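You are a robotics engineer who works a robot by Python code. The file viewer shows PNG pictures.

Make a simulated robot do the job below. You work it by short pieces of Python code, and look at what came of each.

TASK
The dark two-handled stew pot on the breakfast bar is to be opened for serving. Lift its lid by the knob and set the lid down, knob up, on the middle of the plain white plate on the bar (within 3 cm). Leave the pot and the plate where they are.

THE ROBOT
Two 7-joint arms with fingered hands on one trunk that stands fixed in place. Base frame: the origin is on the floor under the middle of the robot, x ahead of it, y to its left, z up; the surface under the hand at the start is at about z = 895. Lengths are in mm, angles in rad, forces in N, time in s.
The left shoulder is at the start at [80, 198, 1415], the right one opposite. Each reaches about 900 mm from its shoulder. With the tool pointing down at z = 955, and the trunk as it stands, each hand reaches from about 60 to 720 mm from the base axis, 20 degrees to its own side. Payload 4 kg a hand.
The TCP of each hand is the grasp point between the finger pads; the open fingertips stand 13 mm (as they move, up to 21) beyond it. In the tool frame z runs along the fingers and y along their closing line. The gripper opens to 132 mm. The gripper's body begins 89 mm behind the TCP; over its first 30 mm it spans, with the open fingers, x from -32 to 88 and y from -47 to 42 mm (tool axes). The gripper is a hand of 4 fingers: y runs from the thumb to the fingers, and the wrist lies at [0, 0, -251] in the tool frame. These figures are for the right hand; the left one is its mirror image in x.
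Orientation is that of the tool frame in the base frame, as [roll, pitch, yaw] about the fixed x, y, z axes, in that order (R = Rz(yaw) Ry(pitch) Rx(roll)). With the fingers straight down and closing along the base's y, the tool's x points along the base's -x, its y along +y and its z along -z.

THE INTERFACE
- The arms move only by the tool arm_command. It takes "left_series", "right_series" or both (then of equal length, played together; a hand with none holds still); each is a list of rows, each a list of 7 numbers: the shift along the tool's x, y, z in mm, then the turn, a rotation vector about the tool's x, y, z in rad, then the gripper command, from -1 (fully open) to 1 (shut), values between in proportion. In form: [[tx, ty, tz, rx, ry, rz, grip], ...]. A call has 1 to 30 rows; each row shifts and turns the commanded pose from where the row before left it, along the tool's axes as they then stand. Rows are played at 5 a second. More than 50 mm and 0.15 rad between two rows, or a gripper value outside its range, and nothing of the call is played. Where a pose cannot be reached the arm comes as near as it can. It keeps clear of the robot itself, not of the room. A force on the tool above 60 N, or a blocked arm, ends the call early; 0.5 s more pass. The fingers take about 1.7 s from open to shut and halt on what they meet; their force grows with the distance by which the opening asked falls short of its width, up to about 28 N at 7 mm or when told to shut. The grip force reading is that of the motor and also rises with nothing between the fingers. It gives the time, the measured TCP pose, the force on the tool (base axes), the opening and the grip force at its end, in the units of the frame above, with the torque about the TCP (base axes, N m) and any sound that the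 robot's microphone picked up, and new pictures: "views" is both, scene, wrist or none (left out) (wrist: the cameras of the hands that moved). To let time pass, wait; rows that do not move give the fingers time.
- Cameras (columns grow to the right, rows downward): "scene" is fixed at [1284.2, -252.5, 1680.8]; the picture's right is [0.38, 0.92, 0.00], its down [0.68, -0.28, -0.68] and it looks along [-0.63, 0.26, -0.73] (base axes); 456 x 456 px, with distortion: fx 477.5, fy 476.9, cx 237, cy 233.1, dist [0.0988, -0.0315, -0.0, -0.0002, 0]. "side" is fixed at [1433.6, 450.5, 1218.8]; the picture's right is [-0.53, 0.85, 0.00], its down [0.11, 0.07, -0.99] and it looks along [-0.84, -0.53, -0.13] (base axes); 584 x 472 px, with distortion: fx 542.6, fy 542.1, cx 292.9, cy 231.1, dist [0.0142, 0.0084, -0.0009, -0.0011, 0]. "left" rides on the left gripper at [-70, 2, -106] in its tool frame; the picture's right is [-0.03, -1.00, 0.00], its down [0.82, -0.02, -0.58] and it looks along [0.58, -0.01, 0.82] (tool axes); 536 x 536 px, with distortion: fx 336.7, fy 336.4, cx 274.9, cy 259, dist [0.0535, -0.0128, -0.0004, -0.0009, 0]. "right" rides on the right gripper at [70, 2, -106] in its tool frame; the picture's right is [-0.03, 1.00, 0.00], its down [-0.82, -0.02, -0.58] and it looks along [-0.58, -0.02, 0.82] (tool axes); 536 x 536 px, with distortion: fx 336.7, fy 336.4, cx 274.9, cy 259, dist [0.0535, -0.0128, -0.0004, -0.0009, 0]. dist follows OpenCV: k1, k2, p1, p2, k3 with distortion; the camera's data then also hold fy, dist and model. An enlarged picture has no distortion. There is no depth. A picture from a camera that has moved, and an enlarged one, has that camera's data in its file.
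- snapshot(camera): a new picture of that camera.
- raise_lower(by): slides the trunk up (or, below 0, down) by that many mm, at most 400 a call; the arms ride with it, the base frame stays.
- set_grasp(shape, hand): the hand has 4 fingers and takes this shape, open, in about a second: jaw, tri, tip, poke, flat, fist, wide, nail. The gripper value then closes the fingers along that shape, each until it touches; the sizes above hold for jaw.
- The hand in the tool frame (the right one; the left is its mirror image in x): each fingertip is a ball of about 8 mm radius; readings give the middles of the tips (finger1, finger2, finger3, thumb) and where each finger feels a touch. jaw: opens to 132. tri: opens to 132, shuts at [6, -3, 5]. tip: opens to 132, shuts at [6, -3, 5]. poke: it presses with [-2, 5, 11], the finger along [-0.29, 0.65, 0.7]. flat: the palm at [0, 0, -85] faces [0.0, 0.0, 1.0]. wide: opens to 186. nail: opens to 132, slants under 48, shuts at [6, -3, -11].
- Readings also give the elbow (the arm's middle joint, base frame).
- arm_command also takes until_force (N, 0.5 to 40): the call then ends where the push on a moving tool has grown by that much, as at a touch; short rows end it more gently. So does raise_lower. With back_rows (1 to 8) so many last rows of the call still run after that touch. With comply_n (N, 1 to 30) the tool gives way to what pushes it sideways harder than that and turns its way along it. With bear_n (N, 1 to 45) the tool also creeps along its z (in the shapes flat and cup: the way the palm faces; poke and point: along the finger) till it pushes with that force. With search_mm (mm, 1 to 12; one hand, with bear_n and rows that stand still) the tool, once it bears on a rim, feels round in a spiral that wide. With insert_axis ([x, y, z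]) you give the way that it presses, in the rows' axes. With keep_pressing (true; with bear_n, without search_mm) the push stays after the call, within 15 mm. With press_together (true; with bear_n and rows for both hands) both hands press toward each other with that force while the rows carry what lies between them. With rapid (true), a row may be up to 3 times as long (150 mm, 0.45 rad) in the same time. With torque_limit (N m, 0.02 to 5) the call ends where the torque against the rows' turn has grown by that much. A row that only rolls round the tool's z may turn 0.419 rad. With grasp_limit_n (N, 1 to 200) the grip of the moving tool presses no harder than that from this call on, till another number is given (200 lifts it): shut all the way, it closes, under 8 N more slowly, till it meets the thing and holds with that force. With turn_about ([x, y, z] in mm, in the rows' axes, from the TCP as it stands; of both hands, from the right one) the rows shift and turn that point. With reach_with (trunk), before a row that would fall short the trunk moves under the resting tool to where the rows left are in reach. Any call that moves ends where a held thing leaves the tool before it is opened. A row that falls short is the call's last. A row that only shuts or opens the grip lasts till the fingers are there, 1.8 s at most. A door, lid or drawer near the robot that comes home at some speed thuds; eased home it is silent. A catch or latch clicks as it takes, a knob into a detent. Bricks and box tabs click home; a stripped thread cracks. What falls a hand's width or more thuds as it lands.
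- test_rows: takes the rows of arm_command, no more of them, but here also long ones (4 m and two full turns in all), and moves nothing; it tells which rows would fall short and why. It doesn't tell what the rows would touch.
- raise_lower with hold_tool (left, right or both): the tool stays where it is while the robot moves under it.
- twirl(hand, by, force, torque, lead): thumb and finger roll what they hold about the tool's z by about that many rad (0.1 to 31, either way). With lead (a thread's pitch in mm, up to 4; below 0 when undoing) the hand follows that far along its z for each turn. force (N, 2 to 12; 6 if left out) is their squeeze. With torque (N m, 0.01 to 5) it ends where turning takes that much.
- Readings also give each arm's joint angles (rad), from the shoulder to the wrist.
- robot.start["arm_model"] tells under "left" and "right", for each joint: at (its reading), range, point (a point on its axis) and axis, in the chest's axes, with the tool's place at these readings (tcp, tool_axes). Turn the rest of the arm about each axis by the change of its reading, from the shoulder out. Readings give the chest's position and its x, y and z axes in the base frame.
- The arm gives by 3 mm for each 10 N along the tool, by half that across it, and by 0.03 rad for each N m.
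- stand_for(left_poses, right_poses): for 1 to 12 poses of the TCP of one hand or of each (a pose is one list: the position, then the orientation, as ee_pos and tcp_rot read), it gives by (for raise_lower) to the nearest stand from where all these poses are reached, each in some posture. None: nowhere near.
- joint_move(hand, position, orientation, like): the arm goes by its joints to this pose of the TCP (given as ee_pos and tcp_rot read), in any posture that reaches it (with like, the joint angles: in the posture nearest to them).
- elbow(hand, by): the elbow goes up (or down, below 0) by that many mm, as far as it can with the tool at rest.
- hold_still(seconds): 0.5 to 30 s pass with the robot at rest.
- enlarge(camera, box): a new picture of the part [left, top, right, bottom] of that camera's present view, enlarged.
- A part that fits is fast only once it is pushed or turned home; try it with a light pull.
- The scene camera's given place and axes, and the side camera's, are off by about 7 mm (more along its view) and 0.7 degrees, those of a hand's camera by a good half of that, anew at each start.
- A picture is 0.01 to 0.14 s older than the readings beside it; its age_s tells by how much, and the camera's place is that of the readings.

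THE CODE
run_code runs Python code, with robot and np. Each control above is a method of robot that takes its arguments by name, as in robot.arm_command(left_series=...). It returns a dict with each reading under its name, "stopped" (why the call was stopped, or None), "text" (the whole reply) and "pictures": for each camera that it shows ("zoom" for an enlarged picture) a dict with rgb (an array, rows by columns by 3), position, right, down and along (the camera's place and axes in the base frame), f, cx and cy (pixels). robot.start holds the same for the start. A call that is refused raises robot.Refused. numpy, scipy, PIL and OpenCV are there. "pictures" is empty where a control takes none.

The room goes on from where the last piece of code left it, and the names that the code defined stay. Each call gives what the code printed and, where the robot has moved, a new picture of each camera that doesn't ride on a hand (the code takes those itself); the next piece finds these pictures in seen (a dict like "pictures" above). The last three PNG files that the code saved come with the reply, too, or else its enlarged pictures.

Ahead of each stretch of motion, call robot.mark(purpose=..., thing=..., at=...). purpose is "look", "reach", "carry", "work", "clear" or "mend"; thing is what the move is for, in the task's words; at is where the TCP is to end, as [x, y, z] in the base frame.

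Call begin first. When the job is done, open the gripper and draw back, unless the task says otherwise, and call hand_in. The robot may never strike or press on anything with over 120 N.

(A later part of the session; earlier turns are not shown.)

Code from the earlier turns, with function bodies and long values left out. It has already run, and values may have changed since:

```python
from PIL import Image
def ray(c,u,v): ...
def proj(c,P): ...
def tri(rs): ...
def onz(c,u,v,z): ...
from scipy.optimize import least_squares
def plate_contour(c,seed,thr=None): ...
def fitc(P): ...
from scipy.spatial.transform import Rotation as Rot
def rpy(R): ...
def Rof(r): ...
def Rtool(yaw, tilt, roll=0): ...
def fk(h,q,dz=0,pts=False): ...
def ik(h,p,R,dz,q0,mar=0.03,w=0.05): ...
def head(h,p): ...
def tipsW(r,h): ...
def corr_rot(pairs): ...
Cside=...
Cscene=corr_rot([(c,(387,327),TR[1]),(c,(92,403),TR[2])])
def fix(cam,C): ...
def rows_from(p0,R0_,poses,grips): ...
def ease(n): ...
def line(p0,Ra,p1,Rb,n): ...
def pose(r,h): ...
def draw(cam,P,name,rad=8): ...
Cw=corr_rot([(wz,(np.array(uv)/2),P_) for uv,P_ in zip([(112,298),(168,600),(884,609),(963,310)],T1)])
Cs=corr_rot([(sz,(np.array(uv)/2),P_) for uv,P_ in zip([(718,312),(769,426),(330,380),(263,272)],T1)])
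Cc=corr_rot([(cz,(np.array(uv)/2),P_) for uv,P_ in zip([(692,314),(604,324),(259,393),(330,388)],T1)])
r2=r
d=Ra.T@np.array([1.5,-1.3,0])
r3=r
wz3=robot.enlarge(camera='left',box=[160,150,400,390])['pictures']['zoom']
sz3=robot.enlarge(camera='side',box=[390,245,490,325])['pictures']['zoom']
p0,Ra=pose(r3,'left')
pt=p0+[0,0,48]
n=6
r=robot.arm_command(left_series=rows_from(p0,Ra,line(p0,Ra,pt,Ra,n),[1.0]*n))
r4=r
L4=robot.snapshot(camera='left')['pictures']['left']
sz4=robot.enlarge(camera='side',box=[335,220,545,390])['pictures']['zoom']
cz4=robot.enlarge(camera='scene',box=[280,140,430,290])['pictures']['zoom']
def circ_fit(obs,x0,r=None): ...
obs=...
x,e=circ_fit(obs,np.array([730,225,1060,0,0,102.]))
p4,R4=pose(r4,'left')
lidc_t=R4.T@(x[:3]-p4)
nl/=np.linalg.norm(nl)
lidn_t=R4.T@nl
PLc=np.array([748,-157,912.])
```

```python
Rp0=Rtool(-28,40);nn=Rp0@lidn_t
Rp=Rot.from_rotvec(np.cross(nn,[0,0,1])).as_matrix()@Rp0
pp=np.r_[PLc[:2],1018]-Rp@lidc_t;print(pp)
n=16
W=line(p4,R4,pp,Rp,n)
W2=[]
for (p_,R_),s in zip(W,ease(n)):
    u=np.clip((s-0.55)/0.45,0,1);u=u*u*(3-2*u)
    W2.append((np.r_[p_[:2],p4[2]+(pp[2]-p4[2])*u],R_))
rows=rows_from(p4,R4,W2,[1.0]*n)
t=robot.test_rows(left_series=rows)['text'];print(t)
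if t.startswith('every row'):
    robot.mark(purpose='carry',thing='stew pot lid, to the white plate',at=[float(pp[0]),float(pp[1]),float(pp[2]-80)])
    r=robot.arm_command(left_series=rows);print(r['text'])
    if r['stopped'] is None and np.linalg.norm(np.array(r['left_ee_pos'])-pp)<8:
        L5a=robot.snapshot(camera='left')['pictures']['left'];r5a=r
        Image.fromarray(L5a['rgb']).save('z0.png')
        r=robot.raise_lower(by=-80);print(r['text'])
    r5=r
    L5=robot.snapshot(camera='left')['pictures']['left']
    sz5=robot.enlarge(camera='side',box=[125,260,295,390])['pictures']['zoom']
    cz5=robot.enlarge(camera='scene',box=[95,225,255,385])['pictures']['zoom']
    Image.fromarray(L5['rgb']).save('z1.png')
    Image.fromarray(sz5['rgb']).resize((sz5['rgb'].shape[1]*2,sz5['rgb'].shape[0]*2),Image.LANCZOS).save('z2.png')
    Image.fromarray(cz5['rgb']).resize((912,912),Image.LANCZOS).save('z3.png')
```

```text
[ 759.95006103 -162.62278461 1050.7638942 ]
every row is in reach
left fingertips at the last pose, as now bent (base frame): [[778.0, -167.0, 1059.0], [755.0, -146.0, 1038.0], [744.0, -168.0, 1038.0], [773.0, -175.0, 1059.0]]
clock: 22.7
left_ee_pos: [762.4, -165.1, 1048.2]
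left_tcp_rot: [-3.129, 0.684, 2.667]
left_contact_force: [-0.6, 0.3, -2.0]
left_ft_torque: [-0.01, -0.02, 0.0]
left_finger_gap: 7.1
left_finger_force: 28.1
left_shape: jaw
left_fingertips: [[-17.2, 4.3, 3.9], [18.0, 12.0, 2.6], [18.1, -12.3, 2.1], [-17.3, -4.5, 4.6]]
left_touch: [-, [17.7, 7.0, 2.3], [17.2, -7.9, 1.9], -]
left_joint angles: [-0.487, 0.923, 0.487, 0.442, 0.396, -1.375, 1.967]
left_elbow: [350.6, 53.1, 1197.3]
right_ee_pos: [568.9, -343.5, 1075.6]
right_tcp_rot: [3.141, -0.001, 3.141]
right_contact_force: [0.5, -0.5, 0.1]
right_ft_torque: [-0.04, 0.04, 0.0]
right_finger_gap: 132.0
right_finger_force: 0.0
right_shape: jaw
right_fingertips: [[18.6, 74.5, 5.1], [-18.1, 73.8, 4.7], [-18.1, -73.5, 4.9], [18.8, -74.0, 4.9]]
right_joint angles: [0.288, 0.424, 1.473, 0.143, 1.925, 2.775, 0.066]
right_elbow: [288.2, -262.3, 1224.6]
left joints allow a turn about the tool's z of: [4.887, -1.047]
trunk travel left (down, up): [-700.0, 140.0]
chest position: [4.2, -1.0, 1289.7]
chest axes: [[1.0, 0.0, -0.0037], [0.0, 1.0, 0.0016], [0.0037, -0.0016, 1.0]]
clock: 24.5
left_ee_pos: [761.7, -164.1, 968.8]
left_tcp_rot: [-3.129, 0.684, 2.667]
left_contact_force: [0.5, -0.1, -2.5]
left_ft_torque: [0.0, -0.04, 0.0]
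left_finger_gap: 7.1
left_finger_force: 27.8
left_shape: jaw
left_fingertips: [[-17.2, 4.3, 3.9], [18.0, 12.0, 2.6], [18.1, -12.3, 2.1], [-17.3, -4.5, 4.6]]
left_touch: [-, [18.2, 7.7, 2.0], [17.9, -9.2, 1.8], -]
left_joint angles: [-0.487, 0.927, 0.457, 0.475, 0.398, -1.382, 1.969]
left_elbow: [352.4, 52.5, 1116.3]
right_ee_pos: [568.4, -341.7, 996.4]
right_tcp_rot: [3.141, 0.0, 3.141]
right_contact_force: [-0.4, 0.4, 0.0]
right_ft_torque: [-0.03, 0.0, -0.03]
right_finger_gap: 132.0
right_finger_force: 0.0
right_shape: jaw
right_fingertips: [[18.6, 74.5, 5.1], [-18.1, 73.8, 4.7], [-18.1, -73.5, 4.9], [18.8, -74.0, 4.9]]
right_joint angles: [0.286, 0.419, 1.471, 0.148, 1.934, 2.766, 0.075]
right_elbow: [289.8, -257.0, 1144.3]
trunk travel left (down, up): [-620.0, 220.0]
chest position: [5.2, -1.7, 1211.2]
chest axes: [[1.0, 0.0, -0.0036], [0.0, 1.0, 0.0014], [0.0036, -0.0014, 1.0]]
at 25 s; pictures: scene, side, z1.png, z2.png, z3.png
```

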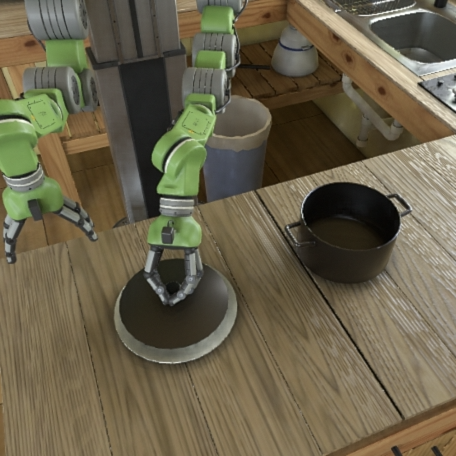

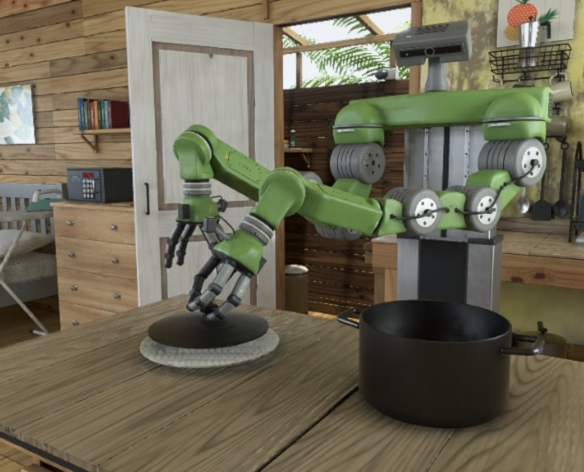

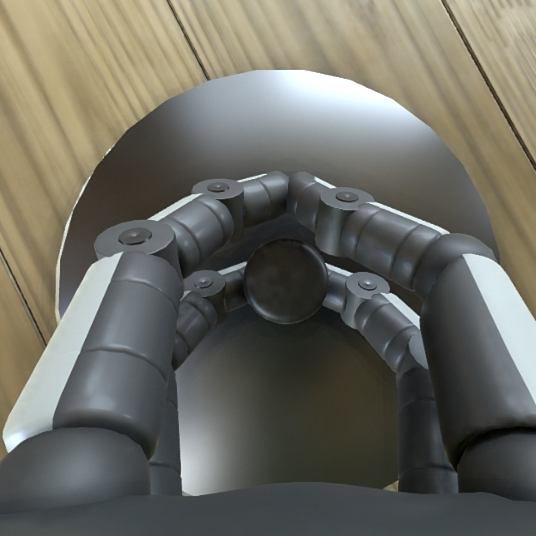

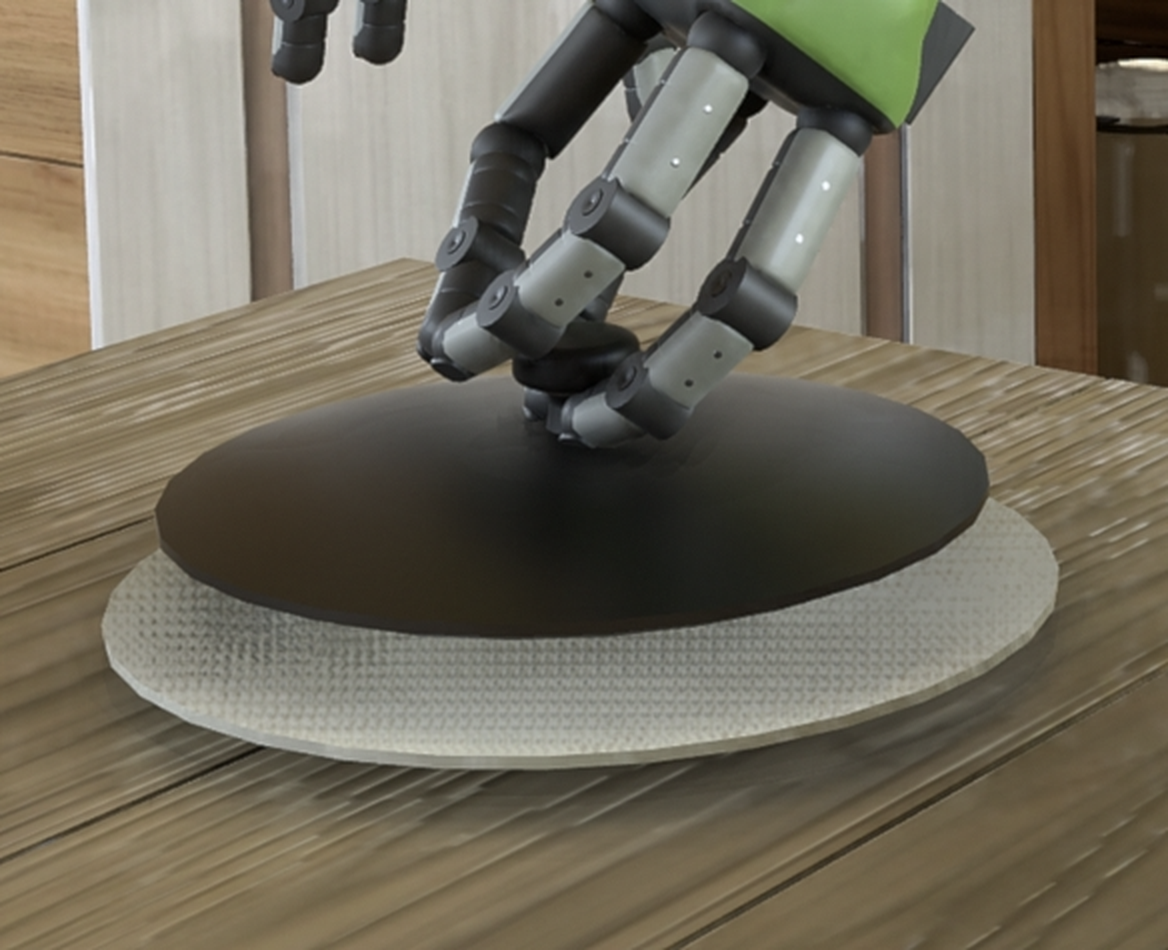

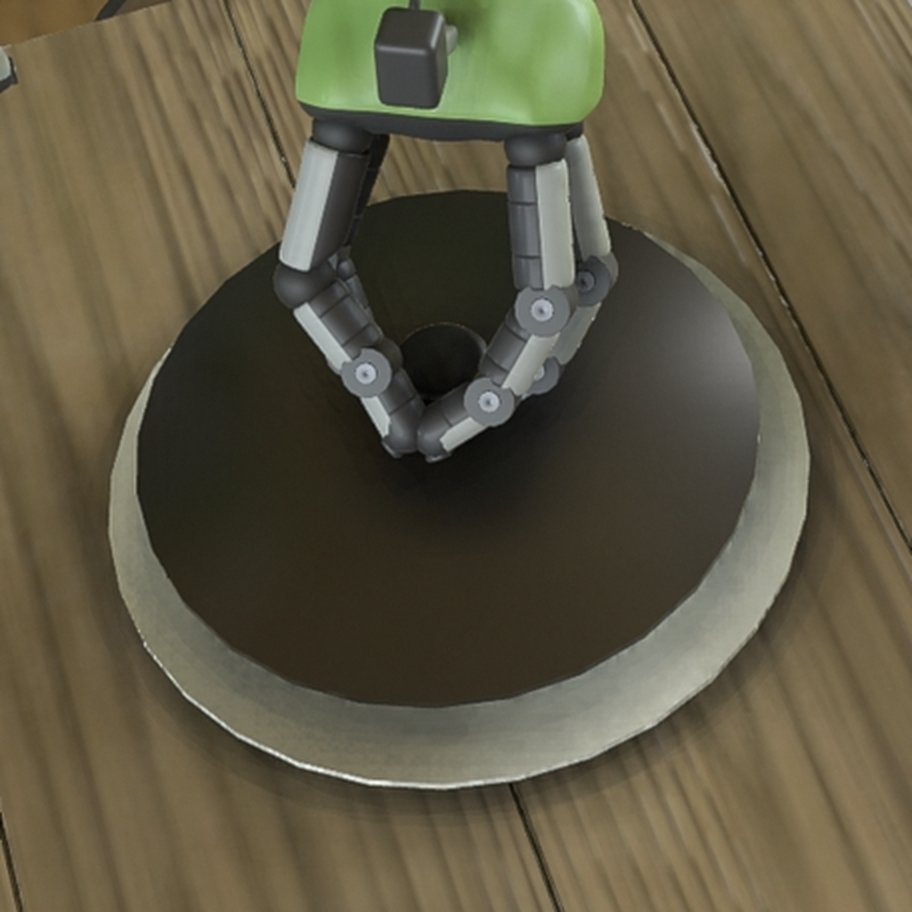

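```python
s5=fix(sz5,Cside);c5=fix(cz5,Cscene)
lid_s=np.array([(155,512),(170,480),(205,452),(260,424),(330,402),(800,382),(880,398),(950,424),(982,455),(987,490),(950,538),(870,575),(760,606),(620,626),(480,627),(330,610),(220,582),(165,548)],float)/2
lid_c=np.array([(137,470),(145,400),(170,347),(215,292),(270,248),(400,196),(470,190),(640,232),(700,280),(745,350),(760,430),(748,500),(710,575),(655,632),(580,680),(490,703),(400,703),(300,685),(220,640),(165,570)],float)/2
pl_s=np.array([(102,625),(115,592),(155,552),(1000,503),(1045,540),(1058,575),(1040,615),(960,675),(830,720),(680,748),(520,757),(360,747),(220,720),(125,675)],float)/2
pl_c=np.array([(108,520),(120,445),(150,378),(700,265),(770,335),(800,410),(808,480),(790,565),(745,648),(660,724),(560,770),(450,786),(340,775),(235,735),(150,655),(118,585)],float)/2
xl,e=circ_fit([(s5,lid_s),(c5,lid_c)],np.array([750,-157,936,0,0,102.]));print('lid',xl.round(3),e)
xp,e=circ_fit([(s5,pl_s),(c5,pl_c)],np.array([750,-157,912,0,0,117.]));print('plate',xp.round(3),e)
p5,R5=pose(r5,'left');print('lid by hand',p5+R5@lidc_t,R5@lidn_t)
```

```text
lid [ 7.46042e+02 -1.59359e+02  9.34882e+02  9.00000e-03  1.00000e-02
  1.03014e+02] 0.9275870713290203
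plate [ 7.44567e+02 -1.57835e+02  9.09307e+02  4.00000e-03 -6.00000e-03
  1.18128e+02] 0.9882444788461641
lid by hand [ 749.81948622 -158.46866917  936.01228989] [-0.00315549 -0.00247204  0.99999197]
at 25 s; pictures: none, as the robot has not moved
```

```python
steps=[5,6,4,3,2,2,2,2,2,2,2,2,2]
zs=np.cumsum(steps)
W=[(p5+np.array([-1.5,1.3,0])*min(1,z/11)-[0,0,z],R5) for z in zs]
rows=rows_from(p5,R5,W,[1.0]*len(W))
robot.mark(purpose='carry',thing='stew pot lid, onto the white plate',at=[float(p5[0]-1.5),float(p5[1]+1.3),float(p5[2]-24)])
r=robot.arm_command(left_series=rows,until_force=3);print(r['text']);r6=r
sz6=robot.enlarge(camera='side',box=[125,260,295,390])['pictures']['zoom']
cz6=robot.enlarge(camera='scene',box=[95,225,255,385])['pictures']['zoom']
Image.fromarray(sz6['rgb']).resize((sz6['rgb'].shape[1]*2,sz6['rgb'].shape[0]*2),Image.LANCZOS).save('z2.png')
Image.fromarray(cz6['rgb']).resize((912,912),Image.LANCZOS).save('z3.png')
```

```text
clock: 27.6
left_ee_pos: [760.2, -163.3, 946.5]
left_tcp_rot: [-3.129, 0.684, 2.663]
left_contact_force: [0.0, 1.6, 1.6]
left_ft_torque: [0.03, -0.02, -0.01]
left_finger_gap: 7.0
left_finger_force: 28.1
left_shape: jaw
left_fingertips: [[-17.2, 4.3, 3.9], [18.0, 12.0, 2.6], [18.1, -12.3, 2.1], [-17.3, -4.5, 4.6]]
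left_touch: [-, [19.3, 7.1, 2.3], [17.8, -7.7, 2.2], -]
left_joint angles: [-0.489, 0.892, 0.445, 0.485, 0.382, -1.339, 1.955]
left_elbow: [346.4, 56.3, 1101.2]
right_ee_pos: [568.3, -341.8, 995.9]
right_tcp_rot: [3.141, 0.0, 3.141]
right_contact_force: [0.2, 0.3, 0.6]
right_ft_torque: [0.01, -0.02, -0.01]
right_finger_gap: 132.0
right_finger_force: 0.1
right_shape: jaw
right_fingertips: [[18.6, 74.5, 5.1], [-18.1, 73.8, 4.7], [-18.1, -73.5, 4.9], [18.8, -74.0, 4.9]]
right_joint angles: [0.288, 0.419, 1.468, 0.15, 1.934, 2.765, 0.077]
right_elbow: [289.8, -257.0, 1144.3]
left joints allow a turn about the tool's z of: [4.887, -1.047]
trunk travel left (down, up): [-621.0, 219.0]
chest position: [4.9, -1.4, 1211.2]
chest axes: [[1.0, 0.0001, -0.0034], [-0.0001, 1.0, 0.0012], [0.0034, -0.0012, 1.0]]
stopped in row 10 (left hand): the force on the tool changed by as much as was asked; the commanded pose now lies on the row's line, as far along as the tool got
at 28 s; pictures: scene, side, z2.png, z3.png
```

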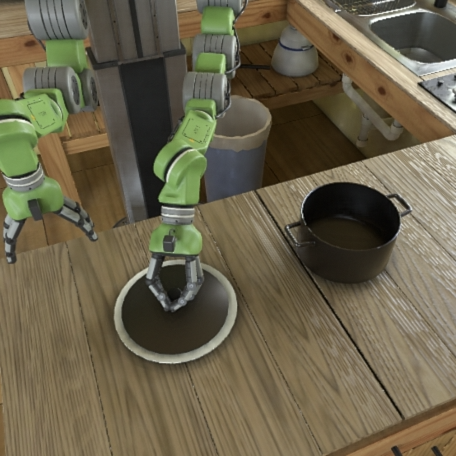

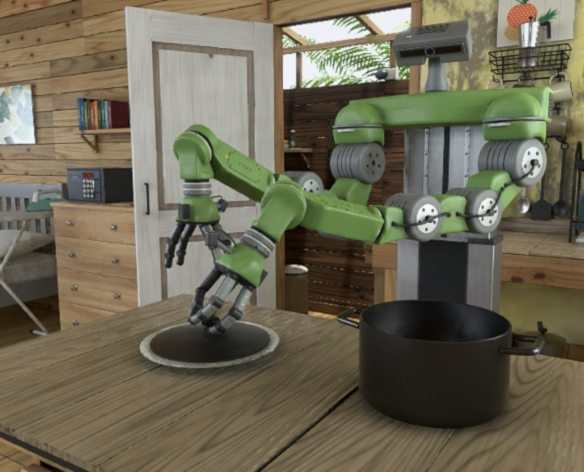

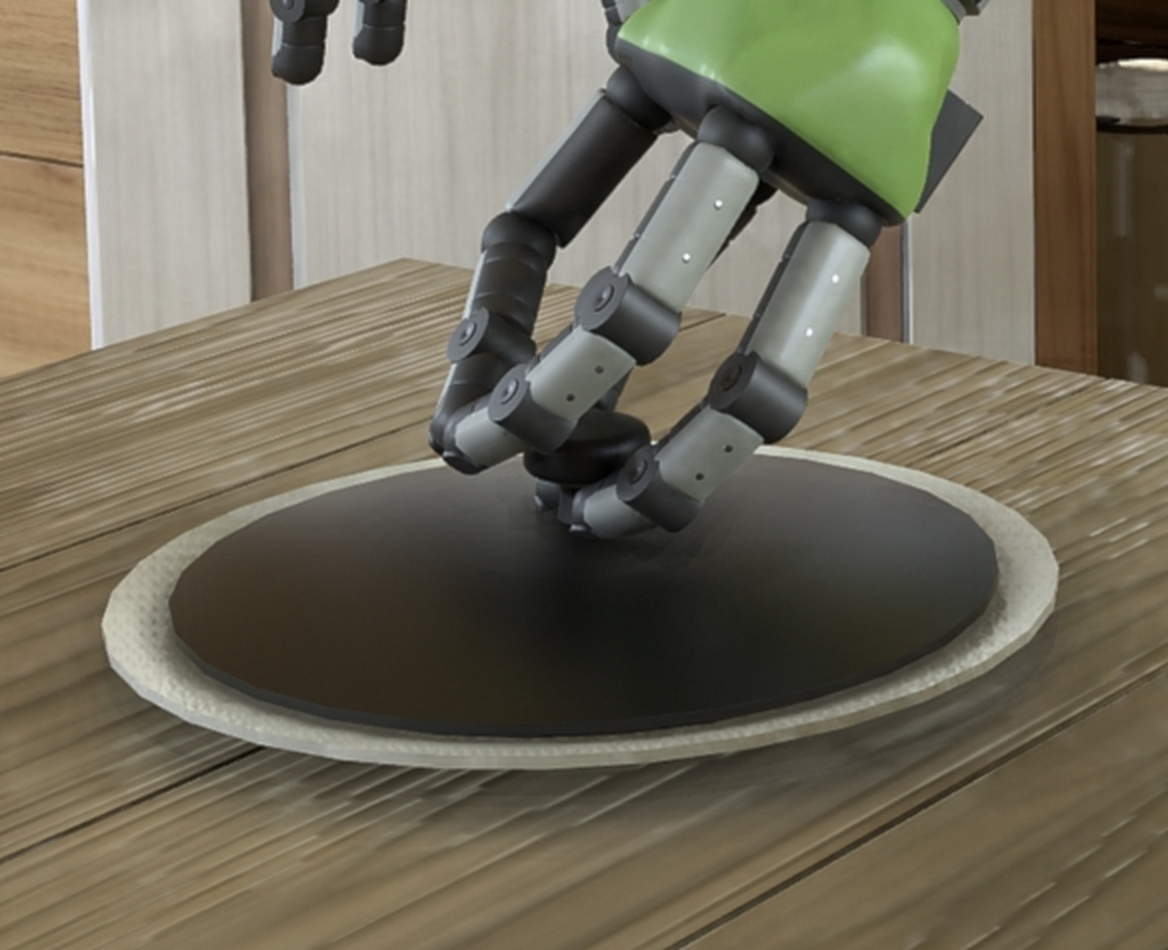

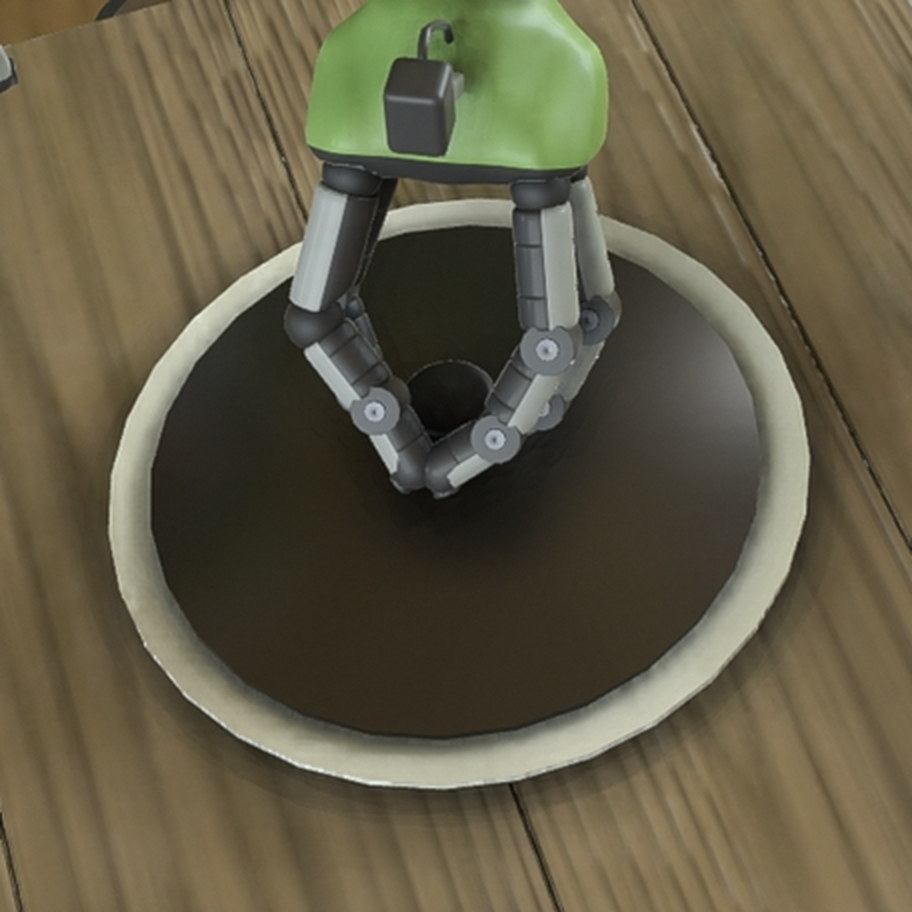

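```python
p6,R6=pose(r6,'left')
pe=p6+np.array([-85,45,125.])
W=[(p6+[0,0,1],R6),(p6+[0,0,2.5],R6),(p6+[0,0,4],R6),(p6+[0,0,4],R6)]
G=[0.7,0.45,0.2,0.1]
n=8
W+=line(p6+[0,0,4],R6,pe,R6,n);G+=list(np.linspace(-0.1,-1,n))
rows=rows_from(p6,R6,W,G)
rows[3][:6]=[0.0]*6
t=robot.test_rows(left_series=rows)['text'];print(t)
robot.mark(purpose='clear',thing='stew pot lid',at=[float(x) for x in pe])
r=robot.arm_command(left_series=rows);print(r['text']);r7=r
L7=robot.snapshot(camera='left')['pictures']['left']
sz7=robot.enlarge(camera='side',box=[125,260,295,390])['pictures']['zoom']
cz7=robot.enlarge(camera='scene',box=[95,225,255,385])['pictures']['zoom']
Image.fromarray(L7['rgb']).save('z1.png')
Image.fromarray(sz7['rgb']).resize((sz7['rgb'].shape[1]*2,sz7['rgb'].shape[0]*2),Image.LANCZOS).save('z2.png')
Image.fromarray(cz7['rgb']).resize((912,912),Image.LANCZOS).save('z3.png')
```

```text
every row is in reach
left fingertips at the last pose, as now bent (base frame): [[691.0, -121.0, 1079.0], [669.0, -101.0, 1058.0], [658.0, -122.0, 1058.0], [687.0, -129.0, 1079.0]]
clock: 33.4
left_ee_pos: [673.0, -117.2, 1070.8]
left_tcp_rot: [-3.129, 0.686, 2.668]
left_contact_force: [0.1, 0.5, 0.2]
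left_ft_torque: [0.01, 0.0, 0.02]
left_finger_gap: 123.3
left_finger_force: 0.0
left_shape: jaw
left_fingertips: [[-17.0, 73.1, 4.8], [17.9, 73.3, 5.5], [18.0, -72.6, 4.6], [-18.5, -73.6, 4.8]]
left_joint angles: [-0.487, 0.518, 1.044, 0.7, 0.623, -1.916, 2.199]
left_elbow: [302.0, 77.9, 1101.1]
right_ee_pos: [568.1, -341.9, 995.9]
right_tcp_rot: [3.141, -0.001, 3.141]
right_contact_force: [0.7, 0.8, 0.0]
right_ft_torque: [-0.03, -0.02, 0.0]
right_finger_gap: 132.0
right_finger_force: 0.0
right_shape: jaw
right_fingertips: [[18.6, 74.5, 5.1], [-18.1, 73.8, 4.7], [-18.1, -73.5, 4.9], [18.8, -74.0, 4.9]]
right_joint angles: [0.288, 0.421, 1.464, 0.15, 1.936, 2.765, 0.077]
right_elbow: [289.8, -257.0, 1144.3]
left joints allow a turn about the tool's z of: [5.236, -0.873]
trunk travel left (down, up): [-621.0, 219.0]
chest position: [3.6, -1.8, 1211.2]
chest axes: [[1.0, 0.0, -0.003], [0.0, 1.0, 0.0012], [0.003, -0.0012, 1.0]]
at 34 s; pictures: scene, side, z1.png, z2.png, z3.png
```

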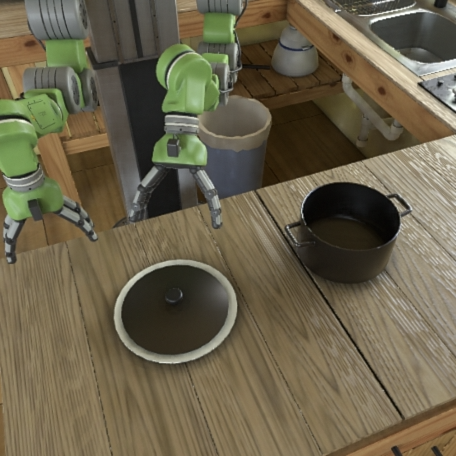

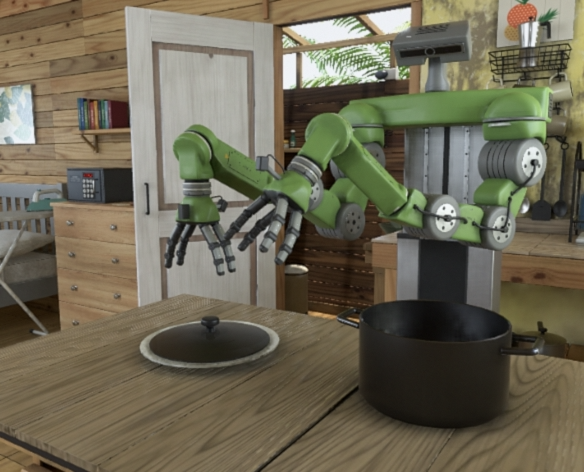

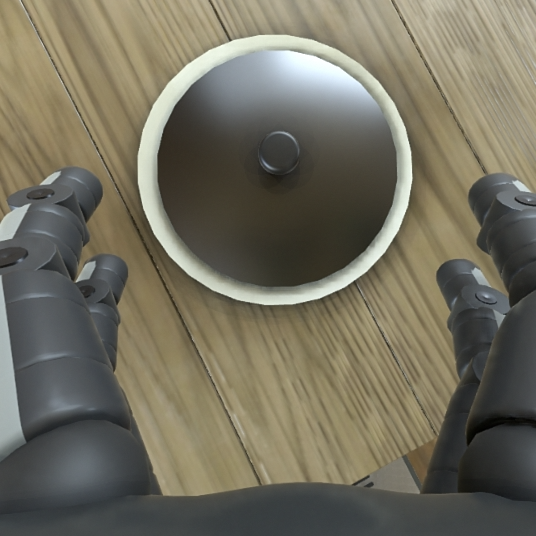

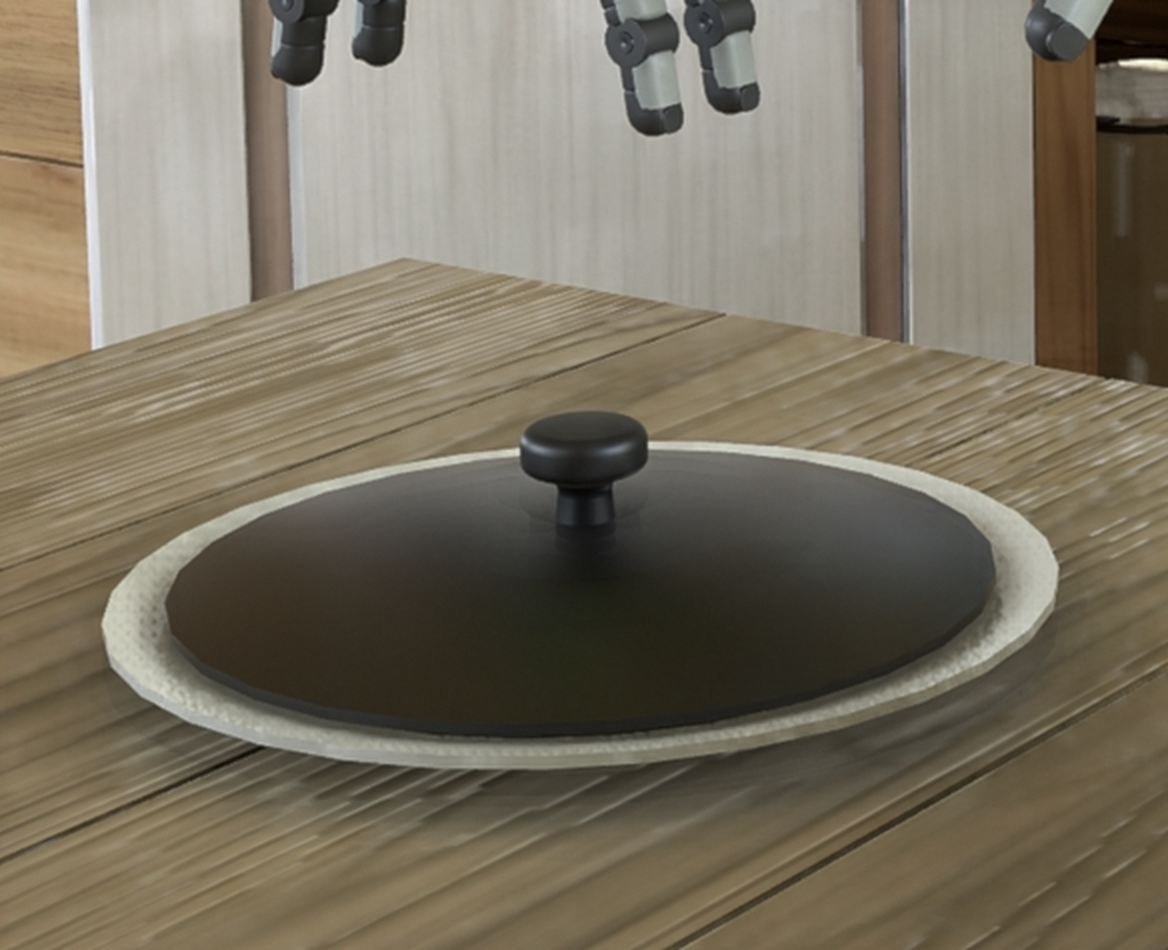

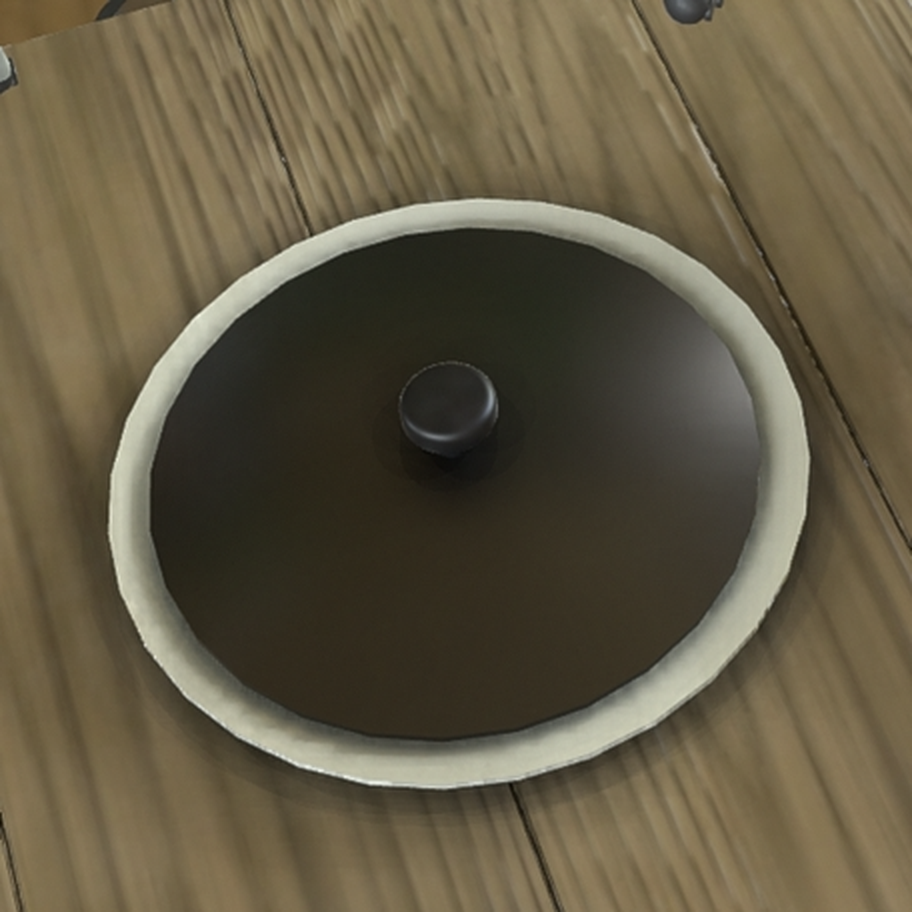

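Request:
hand_in()

```text
Handed in.
```

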